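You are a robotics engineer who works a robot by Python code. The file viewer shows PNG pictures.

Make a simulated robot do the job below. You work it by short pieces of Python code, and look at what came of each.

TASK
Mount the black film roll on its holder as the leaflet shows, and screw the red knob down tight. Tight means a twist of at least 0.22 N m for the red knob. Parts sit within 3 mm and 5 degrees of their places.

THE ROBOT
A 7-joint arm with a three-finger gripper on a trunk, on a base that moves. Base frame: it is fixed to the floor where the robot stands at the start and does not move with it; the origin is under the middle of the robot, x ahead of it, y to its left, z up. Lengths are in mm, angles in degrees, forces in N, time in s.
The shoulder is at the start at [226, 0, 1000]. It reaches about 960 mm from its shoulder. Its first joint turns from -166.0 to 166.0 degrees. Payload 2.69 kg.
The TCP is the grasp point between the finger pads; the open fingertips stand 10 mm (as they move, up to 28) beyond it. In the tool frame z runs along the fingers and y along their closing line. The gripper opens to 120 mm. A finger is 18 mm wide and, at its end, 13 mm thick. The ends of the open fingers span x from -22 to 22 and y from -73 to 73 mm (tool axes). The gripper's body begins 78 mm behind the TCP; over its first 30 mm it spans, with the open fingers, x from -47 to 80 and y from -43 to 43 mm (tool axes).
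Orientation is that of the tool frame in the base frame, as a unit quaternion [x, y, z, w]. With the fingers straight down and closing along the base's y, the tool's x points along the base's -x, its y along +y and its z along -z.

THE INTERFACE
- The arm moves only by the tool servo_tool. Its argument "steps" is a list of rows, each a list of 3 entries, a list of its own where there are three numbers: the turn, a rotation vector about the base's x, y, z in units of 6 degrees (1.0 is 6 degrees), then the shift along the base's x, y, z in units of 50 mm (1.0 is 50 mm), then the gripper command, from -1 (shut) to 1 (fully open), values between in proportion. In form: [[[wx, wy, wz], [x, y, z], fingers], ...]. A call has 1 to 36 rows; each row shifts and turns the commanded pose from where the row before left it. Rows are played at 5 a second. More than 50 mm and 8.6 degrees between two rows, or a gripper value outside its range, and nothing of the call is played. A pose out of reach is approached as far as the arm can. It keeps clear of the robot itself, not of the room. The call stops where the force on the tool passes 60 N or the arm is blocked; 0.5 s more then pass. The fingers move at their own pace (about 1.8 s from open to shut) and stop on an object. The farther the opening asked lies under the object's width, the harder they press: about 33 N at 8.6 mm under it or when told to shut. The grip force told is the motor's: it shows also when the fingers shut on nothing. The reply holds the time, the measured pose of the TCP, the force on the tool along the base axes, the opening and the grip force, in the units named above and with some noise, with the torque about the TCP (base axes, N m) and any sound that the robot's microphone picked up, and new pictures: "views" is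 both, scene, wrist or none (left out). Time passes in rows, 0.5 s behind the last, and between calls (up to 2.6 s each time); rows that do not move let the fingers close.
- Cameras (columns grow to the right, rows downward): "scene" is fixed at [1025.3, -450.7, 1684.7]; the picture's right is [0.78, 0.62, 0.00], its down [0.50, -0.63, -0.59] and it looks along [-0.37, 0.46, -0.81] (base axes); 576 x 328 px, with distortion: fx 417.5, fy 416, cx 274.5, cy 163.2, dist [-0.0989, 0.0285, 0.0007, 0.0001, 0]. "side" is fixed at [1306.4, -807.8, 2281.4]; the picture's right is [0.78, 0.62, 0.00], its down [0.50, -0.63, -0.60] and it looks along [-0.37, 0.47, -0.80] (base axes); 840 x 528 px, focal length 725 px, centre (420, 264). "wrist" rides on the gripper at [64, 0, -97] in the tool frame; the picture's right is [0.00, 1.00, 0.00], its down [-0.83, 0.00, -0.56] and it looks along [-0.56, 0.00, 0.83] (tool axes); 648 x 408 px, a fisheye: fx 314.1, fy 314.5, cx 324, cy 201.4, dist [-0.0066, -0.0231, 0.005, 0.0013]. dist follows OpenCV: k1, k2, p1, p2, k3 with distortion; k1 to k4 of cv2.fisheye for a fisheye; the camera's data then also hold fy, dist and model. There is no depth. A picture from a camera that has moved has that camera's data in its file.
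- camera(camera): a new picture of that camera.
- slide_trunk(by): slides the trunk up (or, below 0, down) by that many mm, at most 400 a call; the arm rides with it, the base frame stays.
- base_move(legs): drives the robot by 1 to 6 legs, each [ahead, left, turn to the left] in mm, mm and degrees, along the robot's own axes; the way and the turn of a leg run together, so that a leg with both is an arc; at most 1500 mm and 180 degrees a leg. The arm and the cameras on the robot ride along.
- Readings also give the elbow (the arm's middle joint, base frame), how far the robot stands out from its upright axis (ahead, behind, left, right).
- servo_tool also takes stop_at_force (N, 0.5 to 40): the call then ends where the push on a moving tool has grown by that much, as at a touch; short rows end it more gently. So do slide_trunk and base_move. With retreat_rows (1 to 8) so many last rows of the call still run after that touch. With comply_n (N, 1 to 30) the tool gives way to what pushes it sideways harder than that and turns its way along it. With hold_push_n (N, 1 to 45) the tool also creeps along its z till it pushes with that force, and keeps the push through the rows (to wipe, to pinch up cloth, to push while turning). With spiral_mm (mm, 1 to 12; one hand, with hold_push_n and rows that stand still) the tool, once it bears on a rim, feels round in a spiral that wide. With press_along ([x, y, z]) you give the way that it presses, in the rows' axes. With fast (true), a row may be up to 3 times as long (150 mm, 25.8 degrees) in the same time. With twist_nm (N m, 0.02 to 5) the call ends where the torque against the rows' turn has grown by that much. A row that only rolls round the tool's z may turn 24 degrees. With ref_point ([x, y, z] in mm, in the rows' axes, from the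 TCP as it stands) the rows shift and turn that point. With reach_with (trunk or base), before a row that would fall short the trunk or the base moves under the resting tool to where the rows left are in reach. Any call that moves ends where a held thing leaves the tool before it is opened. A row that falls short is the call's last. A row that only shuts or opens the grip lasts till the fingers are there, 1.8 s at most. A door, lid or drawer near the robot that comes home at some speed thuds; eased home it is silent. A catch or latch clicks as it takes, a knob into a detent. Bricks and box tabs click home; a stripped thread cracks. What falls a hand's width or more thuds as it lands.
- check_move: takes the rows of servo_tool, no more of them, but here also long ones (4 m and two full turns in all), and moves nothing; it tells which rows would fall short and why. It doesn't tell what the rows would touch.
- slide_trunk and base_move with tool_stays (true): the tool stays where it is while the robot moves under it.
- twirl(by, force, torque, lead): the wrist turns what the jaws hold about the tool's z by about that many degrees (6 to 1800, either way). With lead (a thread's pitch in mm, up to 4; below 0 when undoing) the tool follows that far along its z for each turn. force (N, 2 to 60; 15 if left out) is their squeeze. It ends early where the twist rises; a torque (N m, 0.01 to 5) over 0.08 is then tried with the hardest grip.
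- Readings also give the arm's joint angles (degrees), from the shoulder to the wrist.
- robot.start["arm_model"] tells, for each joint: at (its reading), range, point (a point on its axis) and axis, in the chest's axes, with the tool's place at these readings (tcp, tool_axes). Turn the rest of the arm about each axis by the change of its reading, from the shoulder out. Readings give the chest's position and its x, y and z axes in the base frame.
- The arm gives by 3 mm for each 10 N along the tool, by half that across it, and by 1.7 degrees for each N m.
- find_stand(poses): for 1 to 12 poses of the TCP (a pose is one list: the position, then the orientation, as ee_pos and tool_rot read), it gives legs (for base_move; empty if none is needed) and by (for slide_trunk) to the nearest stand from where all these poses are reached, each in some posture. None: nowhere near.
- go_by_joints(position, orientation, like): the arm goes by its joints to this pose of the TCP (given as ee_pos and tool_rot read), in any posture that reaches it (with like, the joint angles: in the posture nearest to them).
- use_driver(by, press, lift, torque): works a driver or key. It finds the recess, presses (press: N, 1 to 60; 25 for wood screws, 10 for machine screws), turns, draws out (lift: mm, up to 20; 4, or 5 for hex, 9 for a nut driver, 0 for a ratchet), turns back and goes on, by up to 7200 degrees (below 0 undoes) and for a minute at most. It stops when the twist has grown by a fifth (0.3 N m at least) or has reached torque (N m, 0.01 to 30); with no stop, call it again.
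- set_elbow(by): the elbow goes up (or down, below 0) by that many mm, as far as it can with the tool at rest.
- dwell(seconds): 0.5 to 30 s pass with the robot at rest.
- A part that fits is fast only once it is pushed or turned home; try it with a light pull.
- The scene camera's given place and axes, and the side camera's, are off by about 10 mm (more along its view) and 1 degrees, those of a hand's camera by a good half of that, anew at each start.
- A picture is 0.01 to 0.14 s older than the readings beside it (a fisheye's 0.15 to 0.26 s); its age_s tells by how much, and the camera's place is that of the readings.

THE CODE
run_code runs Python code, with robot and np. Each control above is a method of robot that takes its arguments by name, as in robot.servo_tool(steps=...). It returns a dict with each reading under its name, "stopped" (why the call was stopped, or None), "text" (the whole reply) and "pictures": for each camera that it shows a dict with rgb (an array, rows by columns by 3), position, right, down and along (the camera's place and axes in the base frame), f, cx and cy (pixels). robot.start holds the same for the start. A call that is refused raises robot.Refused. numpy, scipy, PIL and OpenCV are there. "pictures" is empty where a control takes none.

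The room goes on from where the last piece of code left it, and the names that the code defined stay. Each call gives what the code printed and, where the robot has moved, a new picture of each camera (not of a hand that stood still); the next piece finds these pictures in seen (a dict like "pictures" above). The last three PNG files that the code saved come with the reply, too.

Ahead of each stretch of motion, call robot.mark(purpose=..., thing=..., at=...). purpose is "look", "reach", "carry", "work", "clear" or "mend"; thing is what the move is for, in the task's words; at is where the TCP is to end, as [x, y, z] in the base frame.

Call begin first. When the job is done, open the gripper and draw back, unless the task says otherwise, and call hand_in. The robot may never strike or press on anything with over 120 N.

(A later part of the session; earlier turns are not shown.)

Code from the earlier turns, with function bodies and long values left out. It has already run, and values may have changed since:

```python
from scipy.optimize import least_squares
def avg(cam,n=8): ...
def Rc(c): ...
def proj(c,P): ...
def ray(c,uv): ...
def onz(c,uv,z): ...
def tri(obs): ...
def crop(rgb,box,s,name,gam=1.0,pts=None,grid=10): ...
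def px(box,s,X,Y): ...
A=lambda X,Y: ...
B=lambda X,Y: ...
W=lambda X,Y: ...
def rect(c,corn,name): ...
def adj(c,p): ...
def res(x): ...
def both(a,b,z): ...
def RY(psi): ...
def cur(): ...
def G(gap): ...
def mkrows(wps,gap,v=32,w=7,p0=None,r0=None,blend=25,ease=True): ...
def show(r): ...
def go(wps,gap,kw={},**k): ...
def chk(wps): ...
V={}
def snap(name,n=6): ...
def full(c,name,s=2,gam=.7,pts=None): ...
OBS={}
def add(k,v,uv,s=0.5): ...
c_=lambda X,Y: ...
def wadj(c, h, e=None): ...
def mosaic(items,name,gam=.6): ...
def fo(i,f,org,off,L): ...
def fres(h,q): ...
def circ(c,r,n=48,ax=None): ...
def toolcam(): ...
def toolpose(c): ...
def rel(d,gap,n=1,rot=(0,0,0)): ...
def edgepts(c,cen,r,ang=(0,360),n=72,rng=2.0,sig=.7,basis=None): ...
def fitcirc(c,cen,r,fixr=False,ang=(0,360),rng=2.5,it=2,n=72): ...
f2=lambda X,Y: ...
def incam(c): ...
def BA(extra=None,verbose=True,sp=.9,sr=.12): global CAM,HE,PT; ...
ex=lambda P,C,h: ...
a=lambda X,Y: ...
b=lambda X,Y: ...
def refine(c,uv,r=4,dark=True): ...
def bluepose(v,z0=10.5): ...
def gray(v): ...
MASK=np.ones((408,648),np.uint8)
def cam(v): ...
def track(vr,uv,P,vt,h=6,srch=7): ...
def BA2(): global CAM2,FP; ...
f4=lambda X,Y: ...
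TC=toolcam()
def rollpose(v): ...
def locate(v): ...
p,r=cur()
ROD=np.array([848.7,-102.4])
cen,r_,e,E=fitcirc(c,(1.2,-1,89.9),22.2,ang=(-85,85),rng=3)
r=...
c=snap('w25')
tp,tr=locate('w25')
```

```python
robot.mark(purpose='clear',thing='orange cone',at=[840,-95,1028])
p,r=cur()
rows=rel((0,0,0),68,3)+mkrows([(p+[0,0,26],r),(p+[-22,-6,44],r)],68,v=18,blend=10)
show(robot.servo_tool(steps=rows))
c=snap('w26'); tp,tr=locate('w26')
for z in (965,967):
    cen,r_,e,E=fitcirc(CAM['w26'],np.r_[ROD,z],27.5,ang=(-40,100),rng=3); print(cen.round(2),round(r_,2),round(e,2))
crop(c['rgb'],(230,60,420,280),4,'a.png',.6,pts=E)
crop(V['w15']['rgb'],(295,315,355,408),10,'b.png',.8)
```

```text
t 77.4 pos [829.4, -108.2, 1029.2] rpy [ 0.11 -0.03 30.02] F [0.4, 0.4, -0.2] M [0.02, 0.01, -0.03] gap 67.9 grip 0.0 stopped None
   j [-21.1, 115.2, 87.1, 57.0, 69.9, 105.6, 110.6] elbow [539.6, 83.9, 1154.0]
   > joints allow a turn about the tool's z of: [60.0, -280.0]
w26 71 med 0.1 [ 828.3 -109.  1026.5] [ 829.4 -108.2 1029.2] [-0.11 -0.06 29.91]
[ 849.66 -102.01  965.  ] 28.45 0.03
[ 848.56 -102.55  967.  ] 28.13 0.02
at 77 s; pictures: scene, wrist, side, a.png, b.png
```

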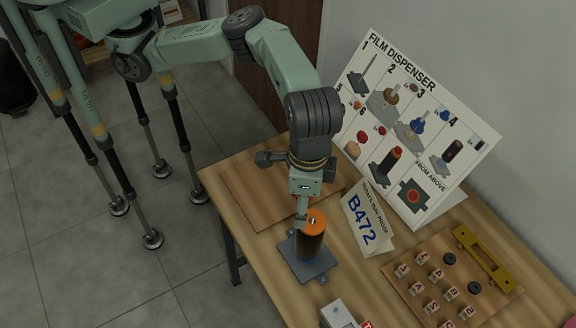

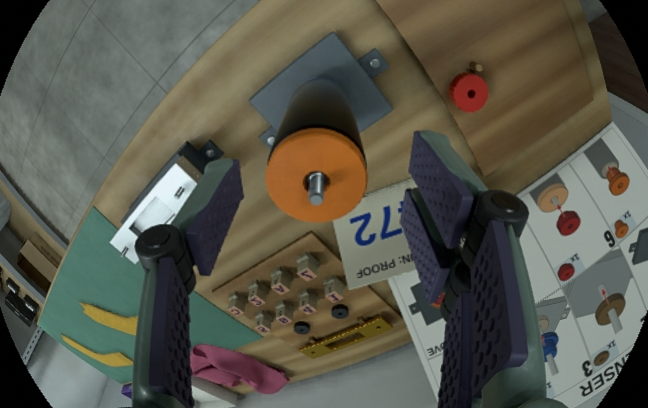

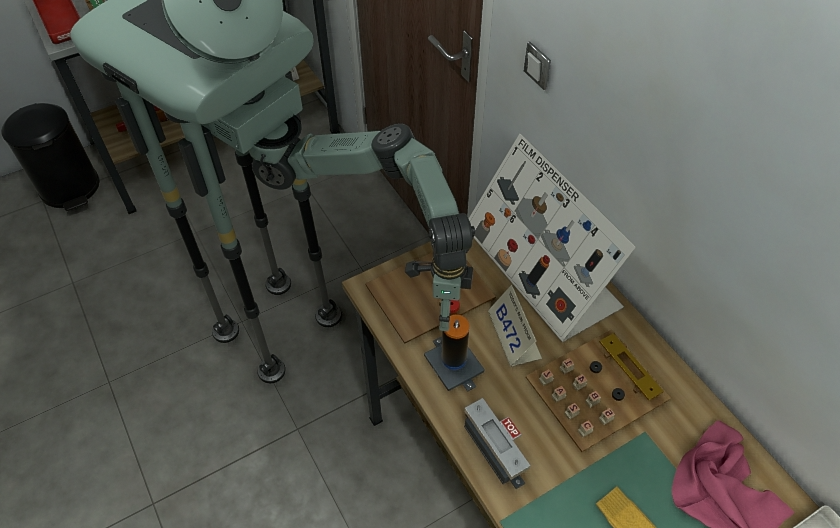

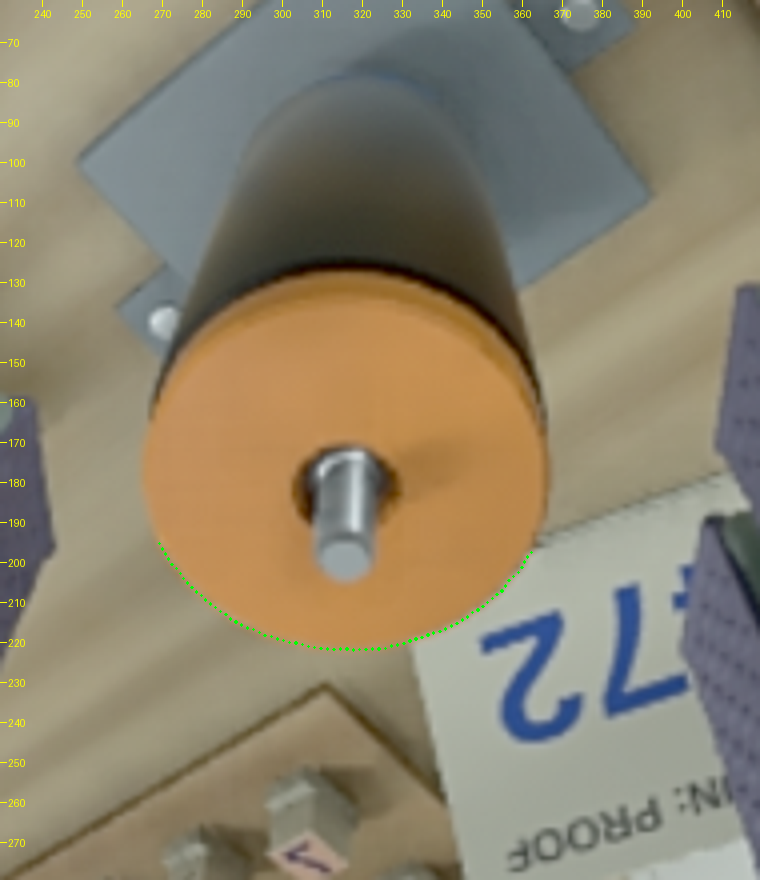

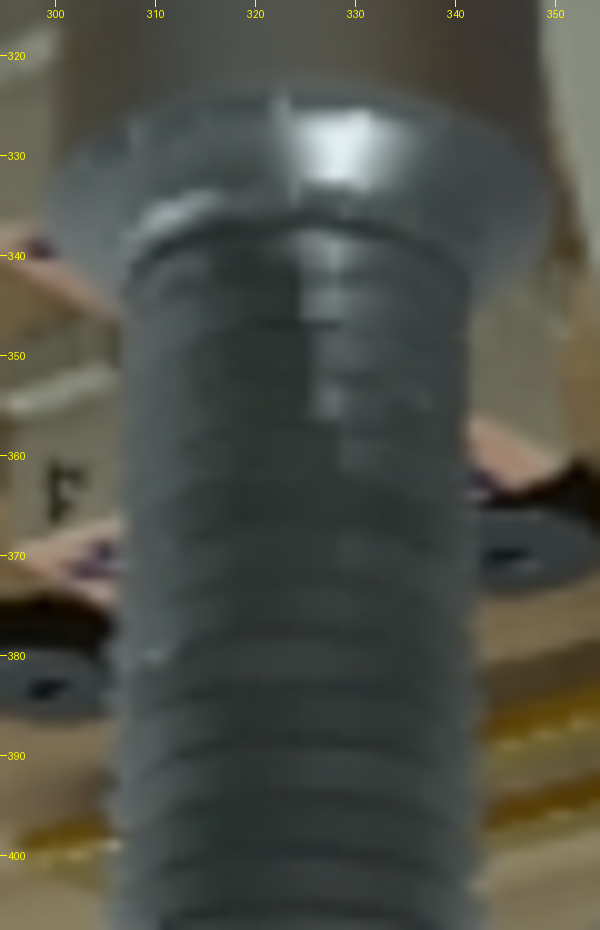

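```python
robot.mark(purpose='reach',thing='red knob',at=[754,13,845])
p,r=cur()
go([((790,-45,1020),r),((756,10,945),r),((754.3,13.5,876),r)],lambda s:68-14*s,blend=22)
c=snap('w27'); full(c,'a.png')
tp,tr=toolpose(wadj(c,HE)); kt=tr.inv().apply(PT['red top']-tp); print(kt)
```

```text
t 80.1 pos [752.2, 13.3, 875.8] rpy [ 0.14  0.08 30.02] F [0.4, 0.2, -0.4] M [0.02, 0.0, 0.0] gap 54.0 grip 0.1 stopped None
   j [-50.3, 105.6, 87.9, 94.9, 74.2, 90.7, 105.0] elbow [475.2, 242.7, 1096.7]
   > joints allow a turn about the tool's z of: [70.0, -280.0]
[-0.33585923 -0.54172377 43.92765026]
at 80 s; pictures: scene, wrist, side, a.png
```

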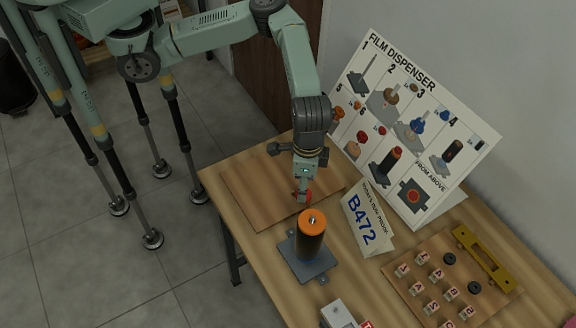

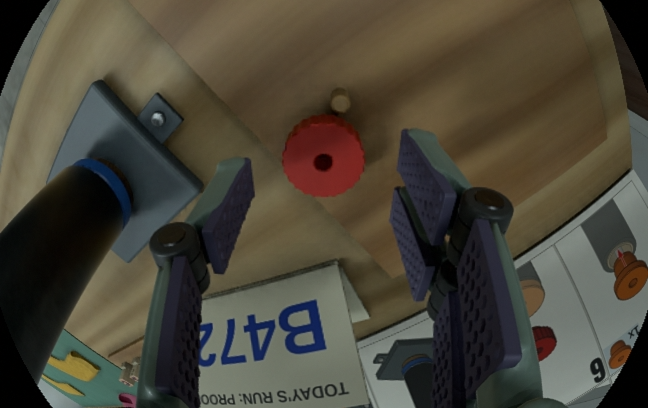

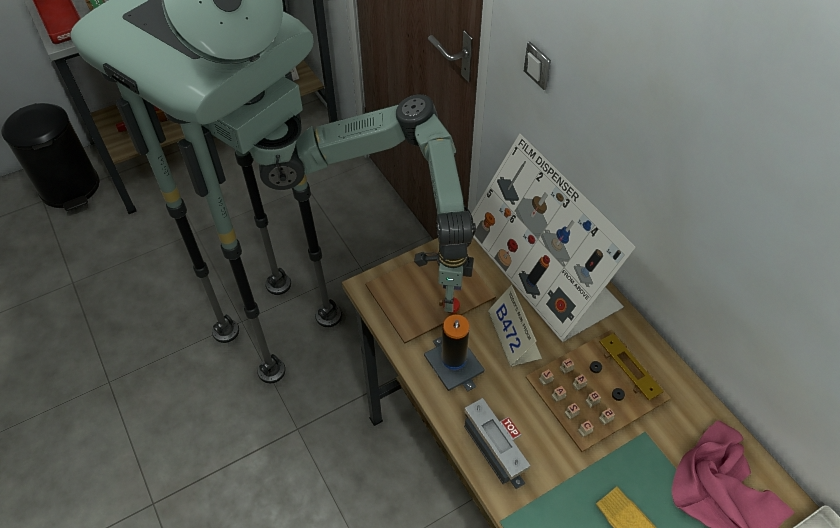

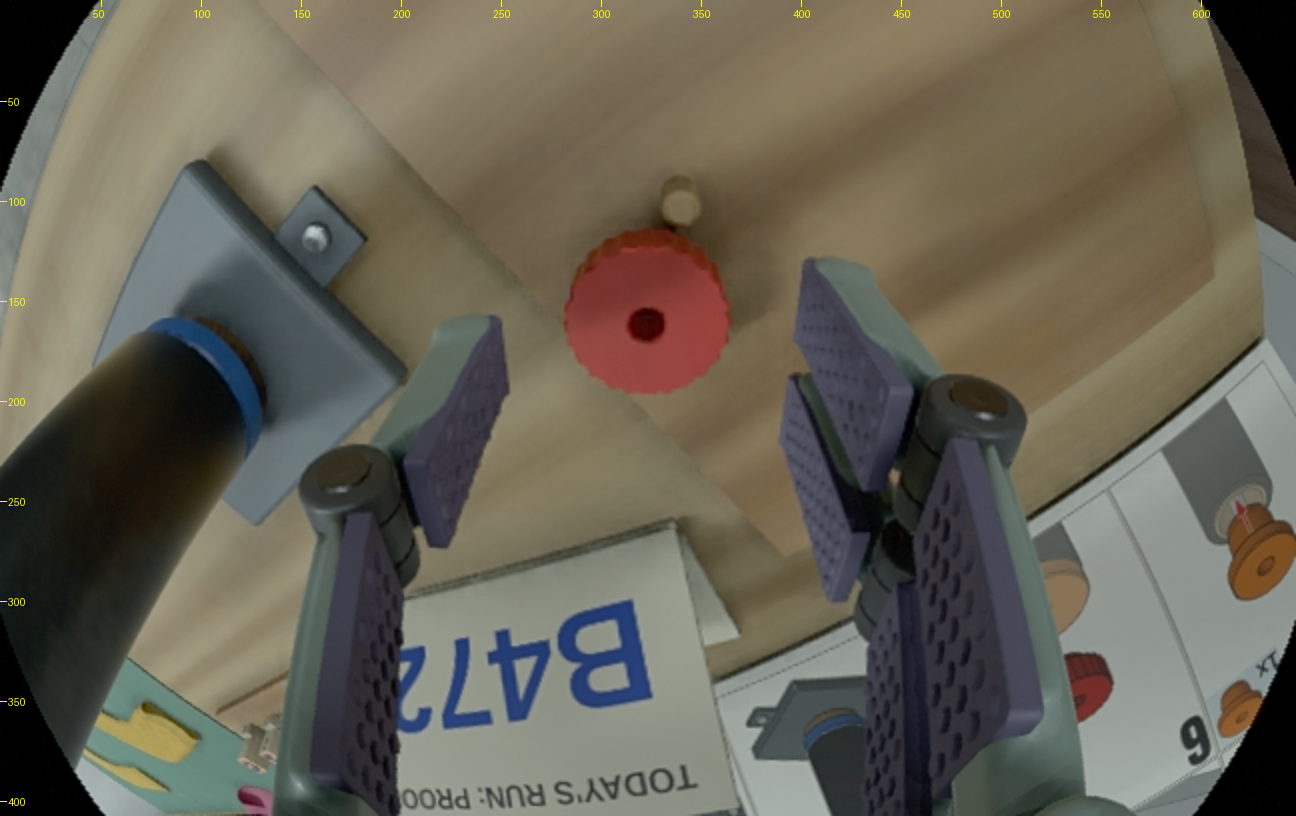

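```python
add('red top','w27',refine(V['w27'],f2(647,325),12),.4); add('brass','w27',f2(681,206),.7); add('screw','w27',f2(315,237),.6); add('plate L','w27',f2(190,162),1.); add('plate R','w27',f2(256,524),.8); add('plate far','w27',f2(398,383),1.)
add('red top','w22',px((110,75),9,325,636),.5); add('orange','w22',f2(649,308),.5); add('brass','w22',px((110,75),9,387,209),.6); add('screw','w22',f2(126,241),.7); add('plate R','w22',f2(122,473),.9)
add('board c1','w13',f2(286,166),.8); add('board c0','w13',f2(1075,168),.8); add('screw','w13',f2(245,407),.6); add('brass','w13',f2(518,587),.7); add('plate R','w13',f2(92,507),1.); add('plate near','w13',f2(5,313),1.)
del OBS['plate L']['w12']
BA(ex,sr=.2); TC0=TC; TCn=toolcam(); print(TC0['position'],TCn['position'])
tp,tr=toolpose(CAM['w27']); kt=tr.inv().apply(PT['red top']-tp); print(kt)
c=incam(V['w27']); c0=onz(TC,OBS['red top']['w27'][0],kt[2]); print(c0)
cen,r_,e,E=fitcirc(c,c0,19.3,ang=(80,280),rng=3); print(cen.round(2),round(r_,2),round(e,2))
crop(c['rgb'],(270,80,380,205),8,'a.png',.6,pts=E)
```

```text
cost 104.9 HE [-0.62 -5.93  7.15 -0.08  0.25  0.28] [0.39 0.7  1.33 0.13 0.11 0.06]
w0 [ 0.36 -0.04  0.02 -0.23 -0.12  0.03] tcp [ 444.  -229.4 1000.2] read [ 442.9 -228.4  999.1]
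w1 [ 0.14  0.12 -0.32 -0.08 -0.02 -0.02] tcp [556.3 -64.8 964.9] read [556.4 -64.8 966.3]
w11 [ 1.52  0.66 -1.73  0.03 -0.22 -0.08] tcp [ 801.5 -126.4  960.1] read [ 799.5 -126.9  962.4]
w12 [-0.62 -0.31  0.73 -0.03  0.1  -0.1 ] tcp [658.  -59.7 888.8] read [659.  -59.7 891.6]
w13 [-0.9  -0.1  -0.17  0.12  0.13 -0.07] tcp [658.3 -58.  857.9] read [658.2 -57.  859. ]
w16 [ 0.28  0.96 -1.86  0.09 -0.08 -0.03] tcp [ 808.  -122.2  983.3] read [ 805.4 -121.6  986.9]
w17 [ 0.89 -0.73  0.42  0.07 -0.32  0.02] tcp [674.8  21.1 973.1] read [674.5  22.7 973.4]
w2 [-0.77 -0.84  0.95 -0.06 -0.04 -0.07] tcp [585.8 -24.8 879.6] read [587.  -24.1 878.5]
w22 [-0.09 -0.14  1.4  -0.07 -0.06 -0.08] tcp [704.  104.8 893.4] read [704.5 106.3 892.3]
w27 [-0.23 -0.18 -0.09 -0.13  0.02  0.08] tcp [752.9  12.9 875.1] read [752.2  13.3 875.8]
w3 [ 0.62  0.65 -2.3  -0.02  0.06  0.11] tcp [587.8 -25.2 835.2] read [589.5 -24.7 838.4]
w5 [-0.09  0.24  0.66  0.05  0.33 -0.03] tcp [ 796.  -120.4 1038.4] read [ 797.2 -119.6 1040.5]
w6 [-1.07 -0.21  1.24 -0.07  0.33  0.03] tcp [ 852.1 -100.9 1017.6] read [ 852.6 -100.  1018.2]
blue top [658.  -58.8 845.1] [0.8 0.7 1.3] {}
red top [754.4  13.2 830.8] [0.8 0.7 1.3] {}
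brass [727.5   6.3 824. ] [0.8 0.7 1.3] {}
board c1 [ 724.9 -130.6  807.2] [0.9 0.7 1.3] {'w0': [-0.4, 1.0], 'w17': [-0.4, 1.1]}
board c0 [539.1 -58.3 807.2] [0.9 0.7 1.2] {'w2': [0.1, -1.5], 'w3': [-0.3, 1.0]}
rod base [ 848.6 -101.9  811.5] [0.9 0.8 1.4] {'w0': [-0.5, -2.5], 'w1': [0.9, -1.3]}
plate L [ 781.  -127.9  811. ] [0.9 0.7 1.4] {'w1': [-1.2, 0.6], 'w27': [-0.9, 0.8]}
plate near [ 881.1 -166.5  811.2] [1.  0.8 1.4] {'w0': [-0.3, 1.1]}
screw [786.4 -78.1 807.4] [0.9 0.7 1.3] {}
washer [588.1 -24.1 815.4] [0.9 0.7 1.3] {}
orange [703.6 104.6 844.9] [0.9 0.8 1.4] {}
roll top [672.9  21.1 932.5] [0.8 0.7 1.4] {}
plate far [816.1 -37.7 811.6] [0.9 0.8 1.4] {'w17': [10.4, 10.7]}
plate R [916.3 -76.5 811.5] [1.2 0.9 1.4] {}
tip [ 848.5 -101.9  984.8] [0.9 0.7 1.3] {}
screw2 [ 910.9 -127.   807.5] [1.9 0.9 3.3] {}
[ 64.49120671   0.08418575 -88.44380062] [ 64.37312117   0.25432182 -88.27006345]
[-1.68842265 -0.46273118 44.25587832]
[-1.61549952 -0.56171723 44.25587832]
[-1.69 -0.56 44.26] 19.37 0.15
at 80 s; pictures: a.png
```

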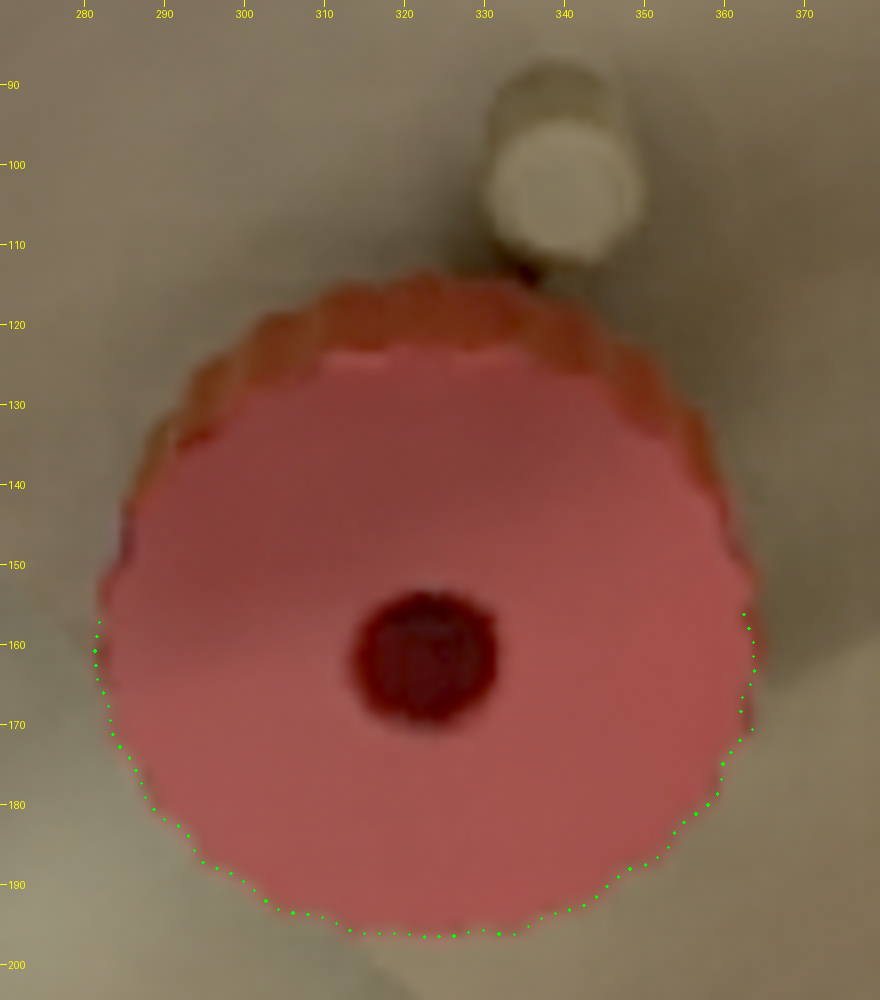

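```python
del OBS['plate far']['w17']
HE=np.array([-0.79,-5.93,6.94,-0.12,0.19,0.28]); TC=toolcam()
p,r=cur()
go([(p+[1.8,.4,-12],r),(p+[1.8,.4,-30.5],r)],lambda s:54-4*s,v=12,blend=4)
show(robot.servo_tool(steps=rel((0,0,0),31,3)))
c=snap('w28'); c=incam(c)
uv=refine(c,proj(TC,(0,0,13.8))[0],14); 
for z in (13,14,15): print(onz(TC,uv,z).round(2))
cen,r_,e,E=fitcirc(c,onz(TC,uv,13.8),19.4,ang=(120,240),rng=3); print(cen.round(2),round(r_,2),round(e,2))
crop(c['rgb'],(235,90,415,260),6,'a.png',.6,pts=list(E)+[uv])
```

```text
t 81.3 pos [754.8, 13.9, 844.9] rpy [-0.11  0.03 30.02] F [1.0, 0.1, 0.5] M [-0.02, 0.02, -0.01] gap 50.1 grip 0.0 stopped None
   j [-50.2, 103.4, 90.3, 95.9, 76.7, 88.4, 104.6] elbow [479.4, 251.0, 1084.6]
   > joints allow a turn about the tool's z of: [60.0, -280.0]
t 82.5 pos [754.8, 13.8, 844.9] rpy [-0.11  0.03 30.02] F [-1.0, -0.5, 0.1] M [0.0, 0.01, 0.01] gap 38.6 grip 25.3 stopped None
   j [-50.2, 103.4, 90.3, 95.9, 76.7, 88.4, 104.6] elbow [479.4, 251.0, 1084.6]
   > mean force: [-0.03, 0.12, 0.02]
   > joints allow a turn about the tool's z of: [60.0, -280.0]
[-0.36  0.09 13.  ]
[-1.    0.08 14.  ]
[-1.64  0.08 15.  ]
[-0.58  0.28 13.8 ] 20.02 0.14
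at 83 s; pictures: scene, wrist, side, a.png
```

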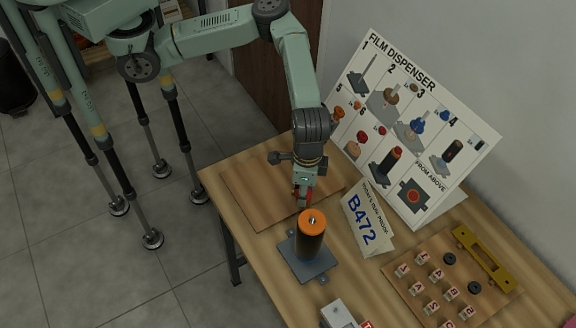

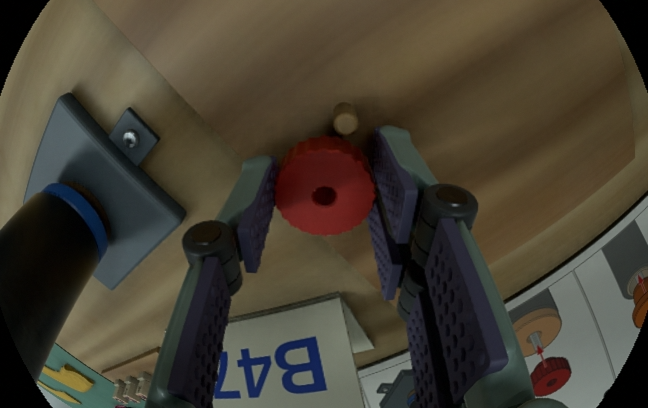

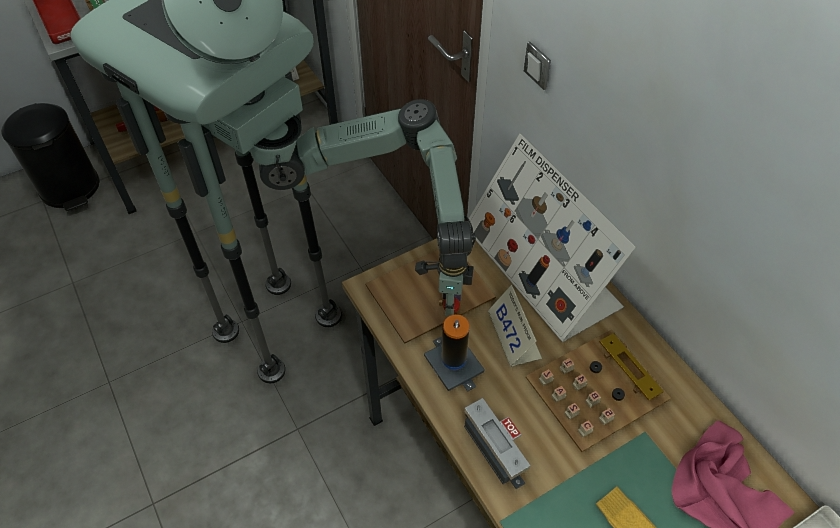

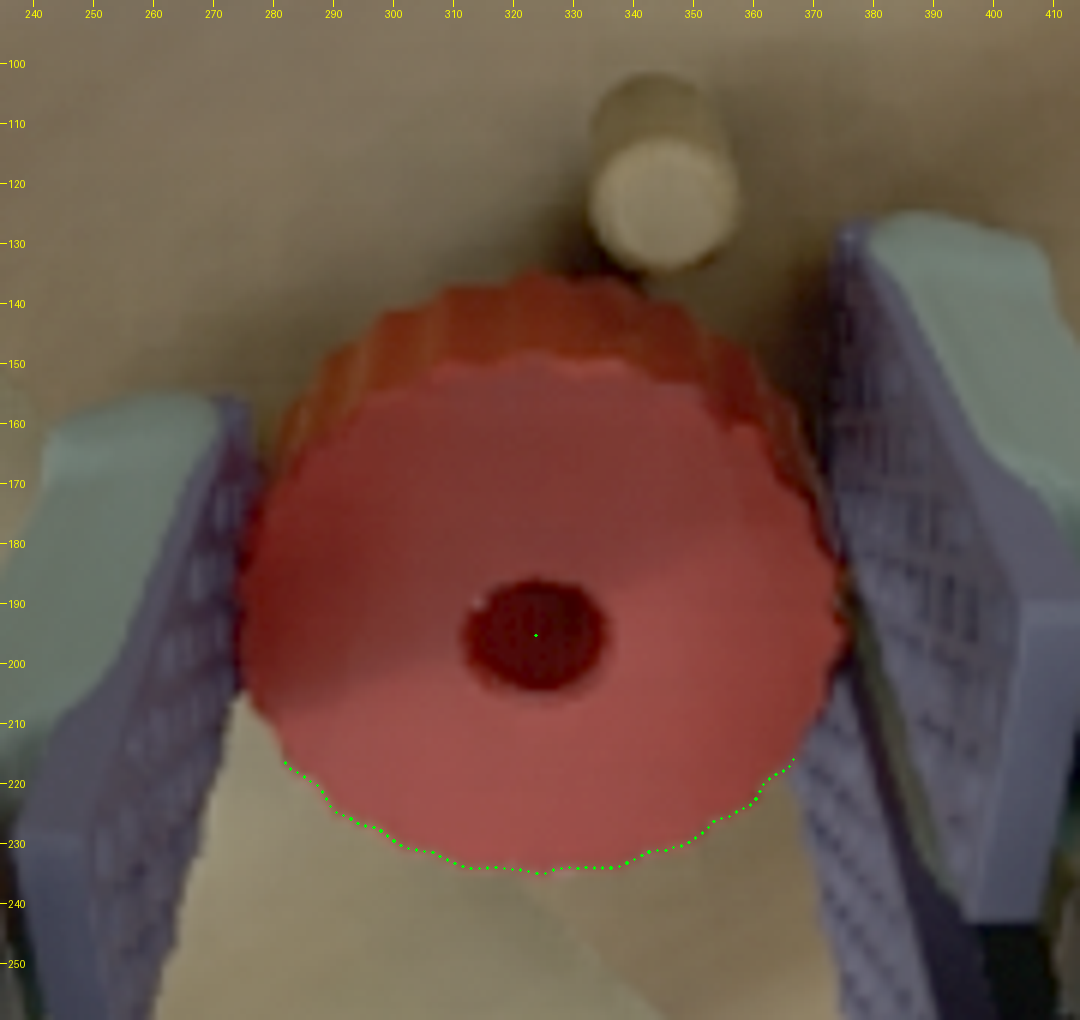

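```python
robot.mark(purpose='carry',thing='red knob',at=[849,-102,1019])
p,r=cur()
rows=mkrows([(p+[0,0,40],r),((765,0,1000),r),((800,-43,1044),r),((848.7,-102,1044),r),((848.7,-102,1027),r)],31,v=10.3,blend=14)
n=len(rows); z=np.cumsum([w[1][2] for w in rows])*50; k=int(np.argmax(z>14))+1; print(n,k)
if n>36: raise SystemExit
m=n-k; wt=np.ones(m); wt[0]=.6; wt[-1]=.4; wt[-2]=.8
tot=min(270,8.5*wt.sum()); print(tot)
for w,a in zip(rows[k:],wt/wt.sum()*tot): w[0]=[0,0,a/6]
print(robot.check_move(steps=rows)['text'])
```

```text
34 3
253.3
every row is in reach
at 83 s; pictures: scene, wrist, side
```

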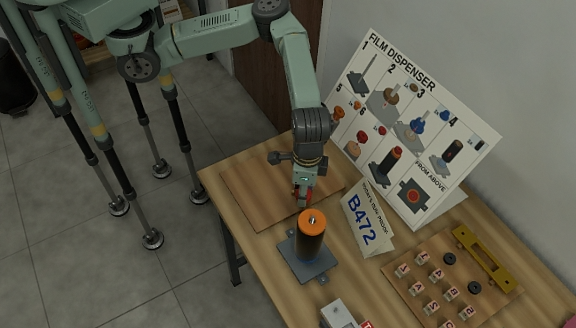

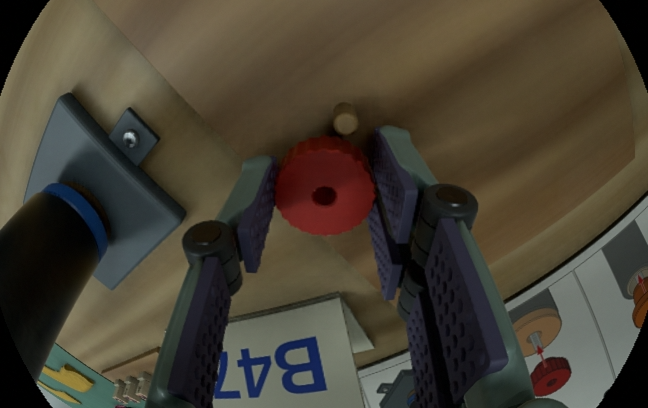

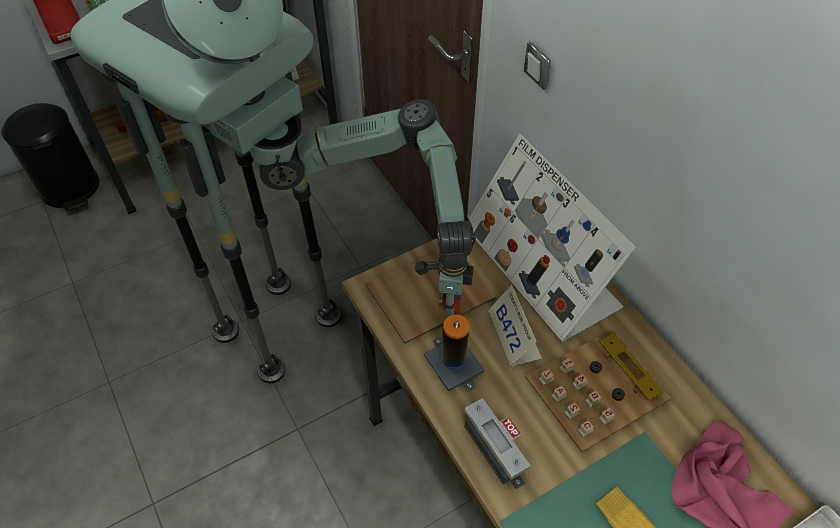

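```python
show(robot.servo_tool(steps=rows))
c=snap('w29'); full(c,'a.png')
```

```text
t 89.7 pos [848.1, -100.7, 1026.6] rpy [ -0.07   0.09 -76.76] F [0.4, 0.1, 0.1] M [-0.04, 0.02, 0.02] gap 38.6 grip 25.1 stopped None
   j [-17.4, 119.1, 99.0, 49.6, 62.0, 102.3, -136.1] elbow [537.5, 62.3, 1165.2]
   > joints allow a turn about the tool's z of: [310.0, -30.0]
at 90 s; pictures: scene, wrist, side, a.png
```

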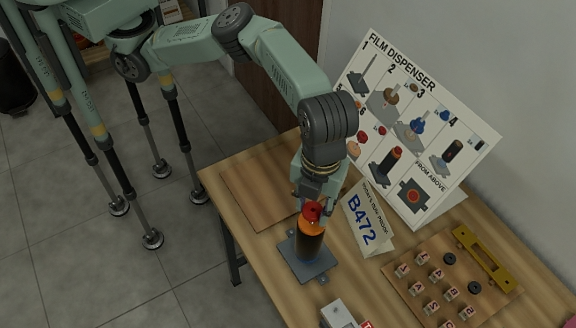

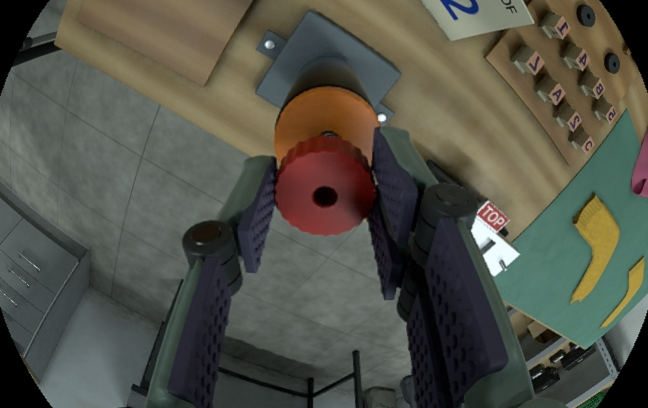

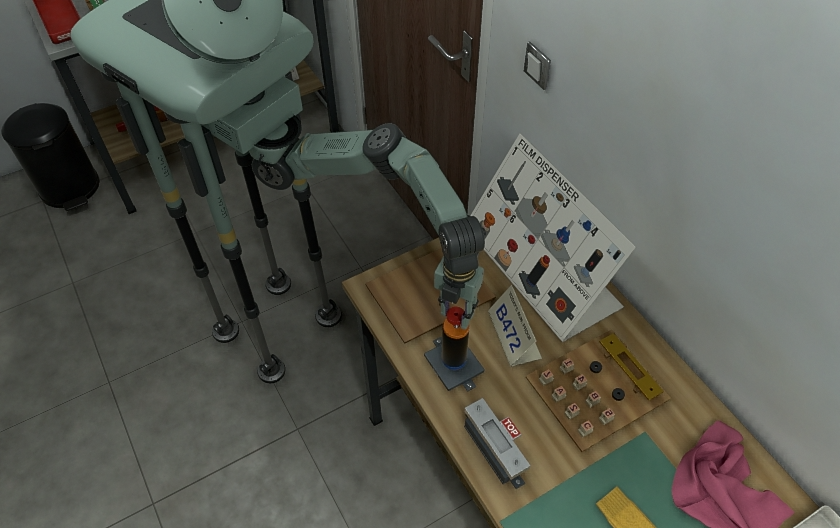

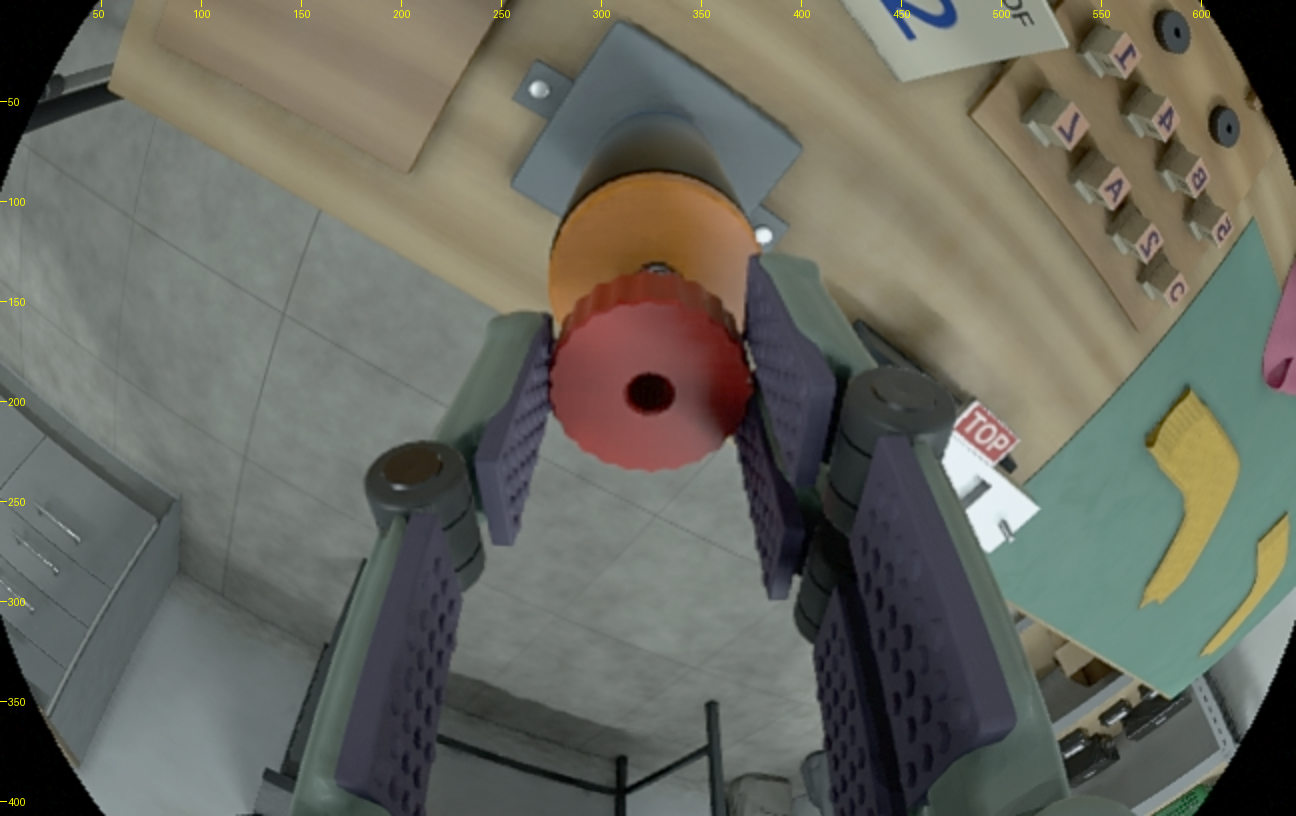

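```python
tp,tr=locate('w29')
for z in (985,967): print('rod',tr.inv().apply(np.r_[ROD,z]-tp).round(2))
c=incam(V['w29']); Es=[]
for z in (57.5,59,60.5):
    cen,r_,e,E=fitcirc(c,(-1,2,z),27.7,ang=(-100,70),rng=4); print('flange',cen.round(2),round(r_,2),round(e,2))
Es+=list(E)
uv=refine(c,proj(TC,(0,0,12.5))[0],14); print('knob',onz(TC,uv,12.5))
crop(c['rgb'],(262,70,392,245),6,'a.png',.7,pts=Es+[uv])
crop(c['rgb'],(310,120,350,145),24,'b.png',.7)
```

```text
w29 10 med 0.13 [ 847.9 -104.1 1025.4] [ 848.1 -100.7 1026.6] [ -0.23  -0.09 -77.61]
rod [ 1.51  1.32 40.36]
rod [ 1.53  1.39 58.36]
flange [ 0.65  2.21 57.5 ] 27.85 0.12
flange [-0.38  2.62 59.  ] 28.57 0.13
flange [-1.07  2.66 60.5 ] 28.9 0.16
knob [-0.45317479  0.41069051 12.5       ]
at 90 s; pictures: a.png, b.png
```

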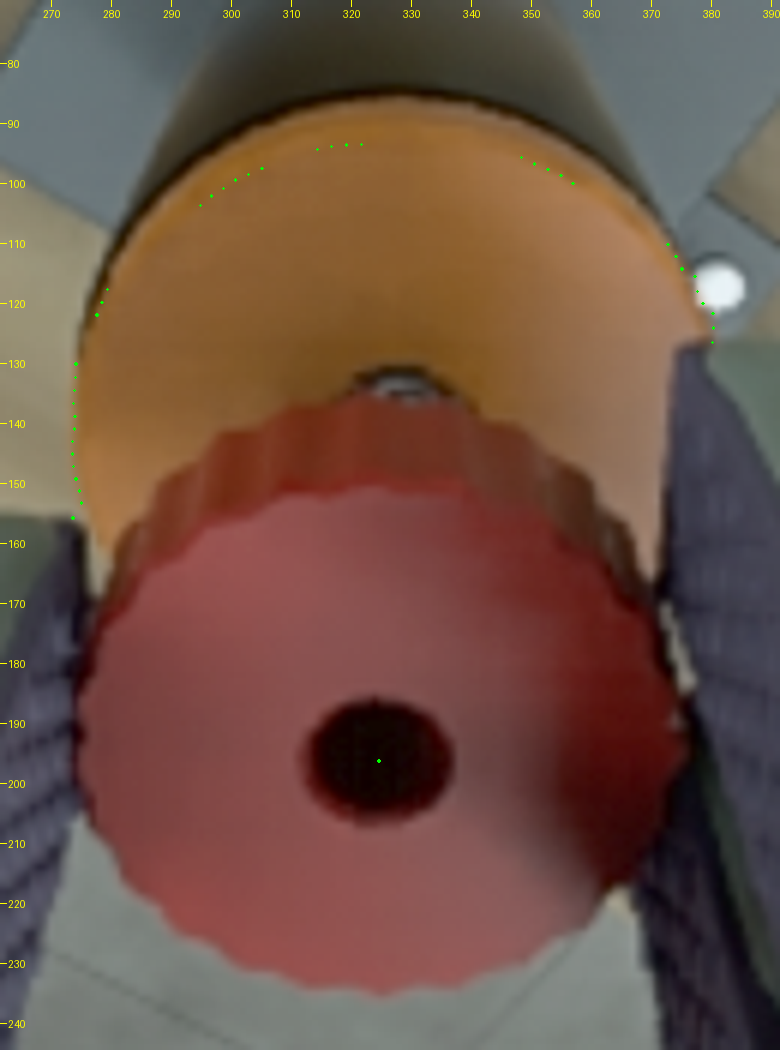

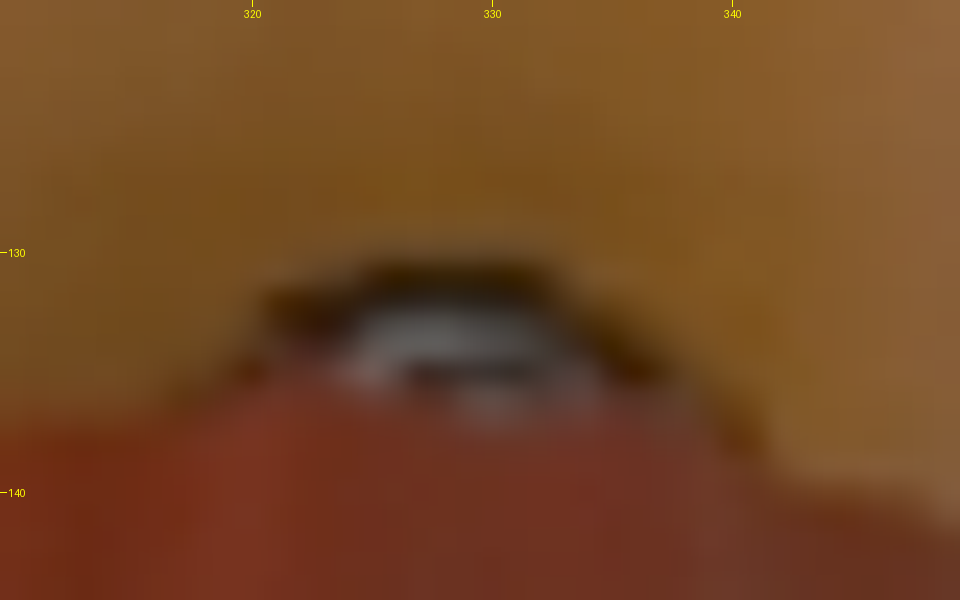

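```python
for v in ('w25','w26'):
    tp,tr=toolpose(CAM[v]); c0=tr.inv().apply(np.r_[ROD,957.5]-tp)
    cen,r_,e,E=fitcirc(incam(V[v]),c0,27.8,ang=(-55,55),rng=2.5,fixr=True); print(v,c0.round(2),cen.round(2),round(r_,2),round(e,2))
    c1=tr.inv().apply(np.r_[ROD,985]-tp); cen,r_,e,E=fitcirc(incam(V[v]),c1,2.9,ang=(0,360),rng=3); print('  tip',c1.round(2),cen.round(2),round(r_,2))
for z in (67,68.5,70):
    cen,r_,e,E=fitcirc(c,(0,2,z),27.8,ang=(-55,55),rng=3,fixr=True); print(cen.round(2),round(r_,2),round(e,2))
print(onz(TC,(328.5,130.3),59)-[6.6,0,0])
crop(c['rgb'],(262,70,392,160),8,'a.png',.7,pts=E)
```

```text
Traceback (most recent call last):
  File "code55", line 3, in <module>
    tp,tr=toolpose(CAM[v]); c0=tr.inv().apply(np.r_[ROD,957.5]-tp)
                   ~~~^^^
KeyError: 'w25'
at 90 s; pictures: none, as the robot has not moved
```

```python
for v in ('w25','w26'):
    tp,tr=locate(v); c0=tr.inv().apply(np.r_[ROD,957.5]-tp)
    cen,r_,e,E=fitcirc(incam(V[v]),c0,27.8,ang=(-55,55),rng=2.5,fixr=True); print(v,c0.round(2),cen.round(2),round(r_,2),round(e,2))
    c1=tr.inv().apply(np.r_[ROD,985]-tp); cen,r_,e,E=fitcirc(incam(V[v]),c1,2.9,ang=(0,360),rng=3); print('  tip',c1.round(2),cen.round(2),round(r_,2))
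c=incam(V['w29'])
for z in (67,68.5,70):
    cen,r_,e,E=fitcirc(c,(0,2,z),27.8,ang=(-55,55),rng=3,fixr=True); print(cen.round(2),round(r_,2),round(e,2))
print(onz(TC,(328.5,130.3),59)-[6.6,0,0])
crop(c['rgb'],(262,70,392,160),8,'a.png',.7,pts=E)
```

```text
w25 75 med 0.1 [ 849.8 -102.2  983.4] [ 850.6 -101.7  985.3] [-0.07  0.01 29.99]
w25 [ 1.04  0.39 25.94] [ 0.46  0.46 25.94] 27.8 0.1
  tip [ 1.04  0.36 -1.56] [ 0.66  0.83 -1.56] 2.95
w26 71 med 0.1 [ 828.3 -109.  1026.5] [ 829.4 -108.2 1029.2] [-0.11 -0.06 29.91]
w26 [-20.89  -4.27  69.  ] [-21.31  -4.28  69.  ] 27.8 0.0
  tip [-20.92  -4.32  41.5 ] [-21.34  -3.9   41.5 ] 2.92
[ 1.84  1.9  67.  ] 27.8 0.02
[ 1.55  1.92 68.5 ] 27.8 0.01
[ 1.25  1.93 70.  ] 27.8 0.02
[ 2.11776638  2.11948342 59.        ]
at 90 s; pictures: a.png
```

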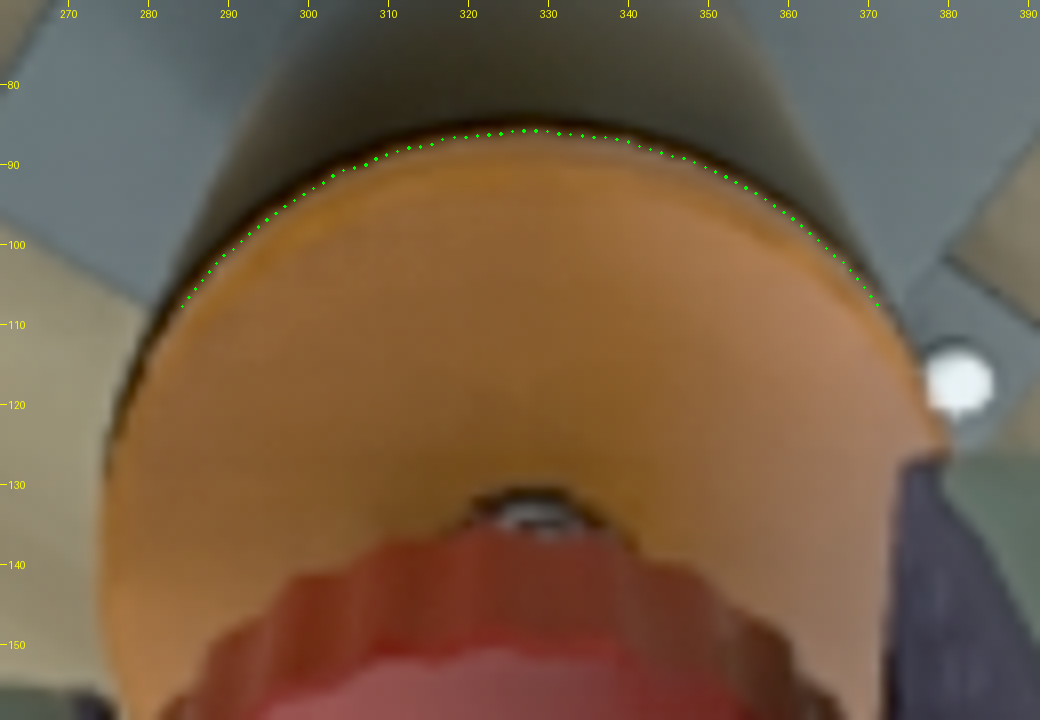

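```python
def flange(v,z,c0=(1.5,2)):
    cen,r_,e,E=fitcirc(incam(V[v]),(c0[0],c0[1],z),27.8,ang=(-55,55),rng=4,fixr=True,it=3); return cen,e
a0,e0=flange('w29',68.3)
robot.mark(purpose='work',thing='red knob',at=[848,-101,1027])
show(robot.servo_tool(steps=rel((0,0,0),31,3,rot=(0,0,25))))
c=snap('w30'); a1,e1=flange('w30',68.3); print(a0,e0,a1,e1)
th=np.radians(25); M=np.array([[np.cos(th),-np.sin(th)],[np.sin(th),np.cos(th)]])
print('axis',np.linalg.solve(np.eye(2)-M,a1[:2]-M@a0[:2]))
```

```text
t 90.7 pos [847.8, -102.5, 1027.2] rpy [ -0.15   0.31 -51.7 ] F [-0.1, 0.1, 0.1] M [0.0, 0.02, 0.0] gap 38.6 grip 25.2 stopped None
   j [-16.9, 120.0, 101.5, 49.2, 59.9, 101.5, -160.5] elbow [535.0, 62.9, 1174.5]
   > joints allow a turn about the tool's z of: [330.0, -10.0]
[ 1.59115051  1.91294946 68.3       ] 0.00040531637210783344 [ 0.64803504  1.71944333 68.3       ] 0.00930970142627352
axis [ 1.55601766 -0.31086308]
at 91 s; pictures: scene, wrist, side
```

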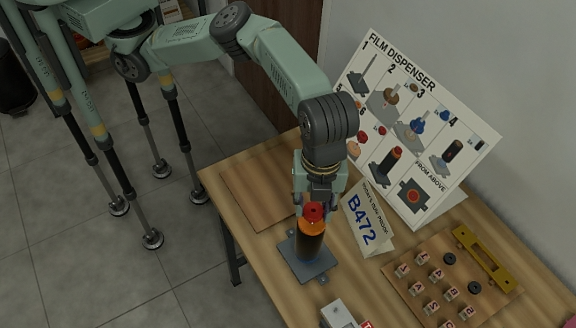

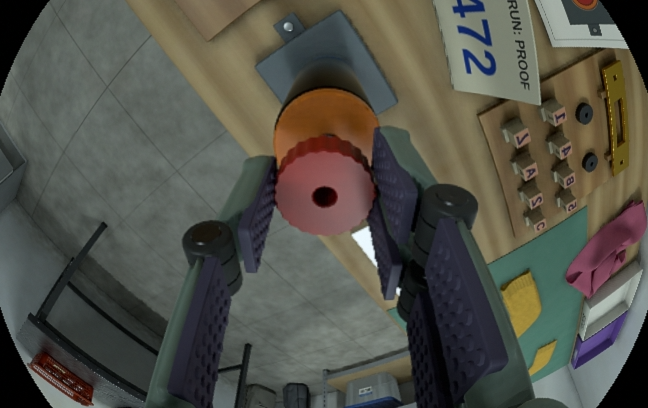

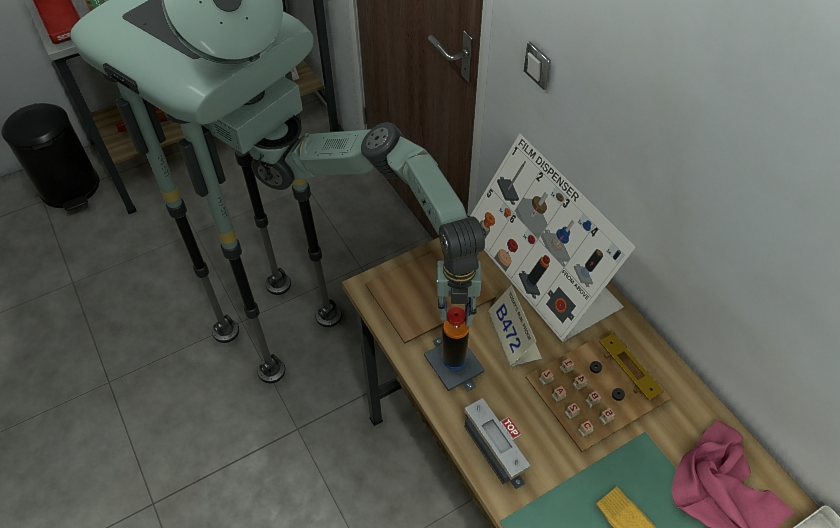

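```python
def knobfit(v,z,c0):
    c=incam(V[v]); cen=np.array([c0[0],c0[1],z]); r=19.4
    for it in range(3):
        E=np.vstack([edgepts(c,cen,r,a,n,2.5)[0] for a,n in (((115,245),130),((-50,50),100))])
        Q=np.array([onz(c,e,z) for e in E])[:,:2]
        o=least_squares(lambda x:np.linalg.norm(Q-x[:2],axis=1)-x[2],np.r_[cen[:2],r],loss='soft_l1',f_scale=.3); cen[:2]=o.x[:2]; r=o.x[2]
    return cen,r,E
c27,r27,E=knobfit('w27',44.26,(-1.65,-.55)); print(c27,r27)
for v in ('w28','w29','w30'):
    cen,r_,E=knobfit(v,13,(-.3,.3)); z=(13+88.44)*r27/r_-88.44; P=TC['position']+(cen-TC['position'])*r27/r_; print(v,cen.round(2),round(r_,3),'->',P.round(2))
crop(V['w30']['rgb'],(262,70,392,245),6,'a.png',.7,pts=E)
```

```text
[-1.60579737 -0.43124191 44.26      ] 19.460049451711566
w28 [-0.43  0.27 13.  ] 19.556 -> [-0.11  0.27 12.5 ]
w29 [-0.89  0.29 13.  ] 19.17 -> [-1.88  0.3  14.54]
w30 [-0.98  0.21 13.  ] 19.194 -> [-1.89  0.21 14.41]
at 91 s; pictures: a.png
```

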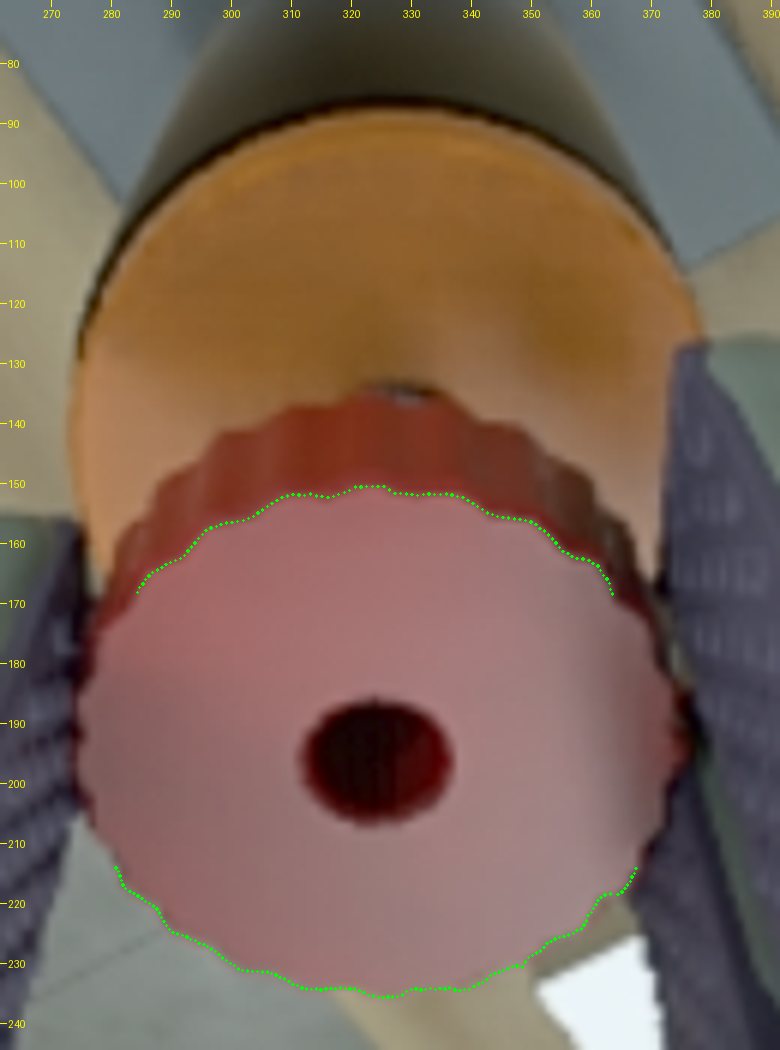

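```python
c27=wadj(V['w27'],HE,np.r_[-0.23,-0.18,-0.09,-0.13,0.02,0.08]); CAM['w27']=c27; CAM['w28']=wadj(V['w28'],HE)
items=[(f2(681,206),824.2),(f2(315,237),807.6),(f2(315,188),806),(f2(364,238),806),(f2(256,522),811.3),(f2(402,378),808),(f2(200,162),808),(f2(1213,276),807.2),(f2(675,523),804),(f2(738,636),804),(f2(788,556),807.2),(f2(220,712),806),(f2(716,684),804)]
Ps=[];U=[];M0=MASK.copy(); MASK[90:135,325:365]=1
for uv,z in items:
    P=onz(c27,uv,z); u=track('w27',uv,P,'w28',h=7)
    if u is not None: Ps.append(P);U.append(u)
MASK[:]=M0
Ps=np.array(Ps);U=np.array(U)
o=least_squares(lambda e:np.r_[e/[2,2,2,.25,.25,.25],((proj(wadj(V['w28'],HE,e),Ps)-U)/.3).ravel()],np.zeros(6),loss='soft_l1')
print(len(Ps),(o.fun[6:]*.3).round(1)); CAM['w28']=wadj(V['w28'],HE,o.x)
t27=toolpose(c27); t28=toolpose(CAM['w28']); print(t28[0]-t27[0])
K=t27[0]+t27[1].apply([-1.62,-.5,44.26]); kz=t28[1].inv().apply(K-t28[0]); print(kz, onz(TC,(324.4,196.2),kz[2]))
```

```text
11 [ 0.2 -0.1  0.2 -0.  -0.1  0.5 -0.2  0.1  0.4 -0.4 -0.  -0.   0.1 -0.  -0.5 -0.1 -0.3  0.3 -0.7  0.2  1.6 -0.6]
[  1.12651194   0.23277548 -31.38969375]
[-0.42147823 -0.12723773 12.87455912] [-0.6490407   0.30290617 12.87455912]
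at 91 s; pictures: none, as the robot has not moved
```

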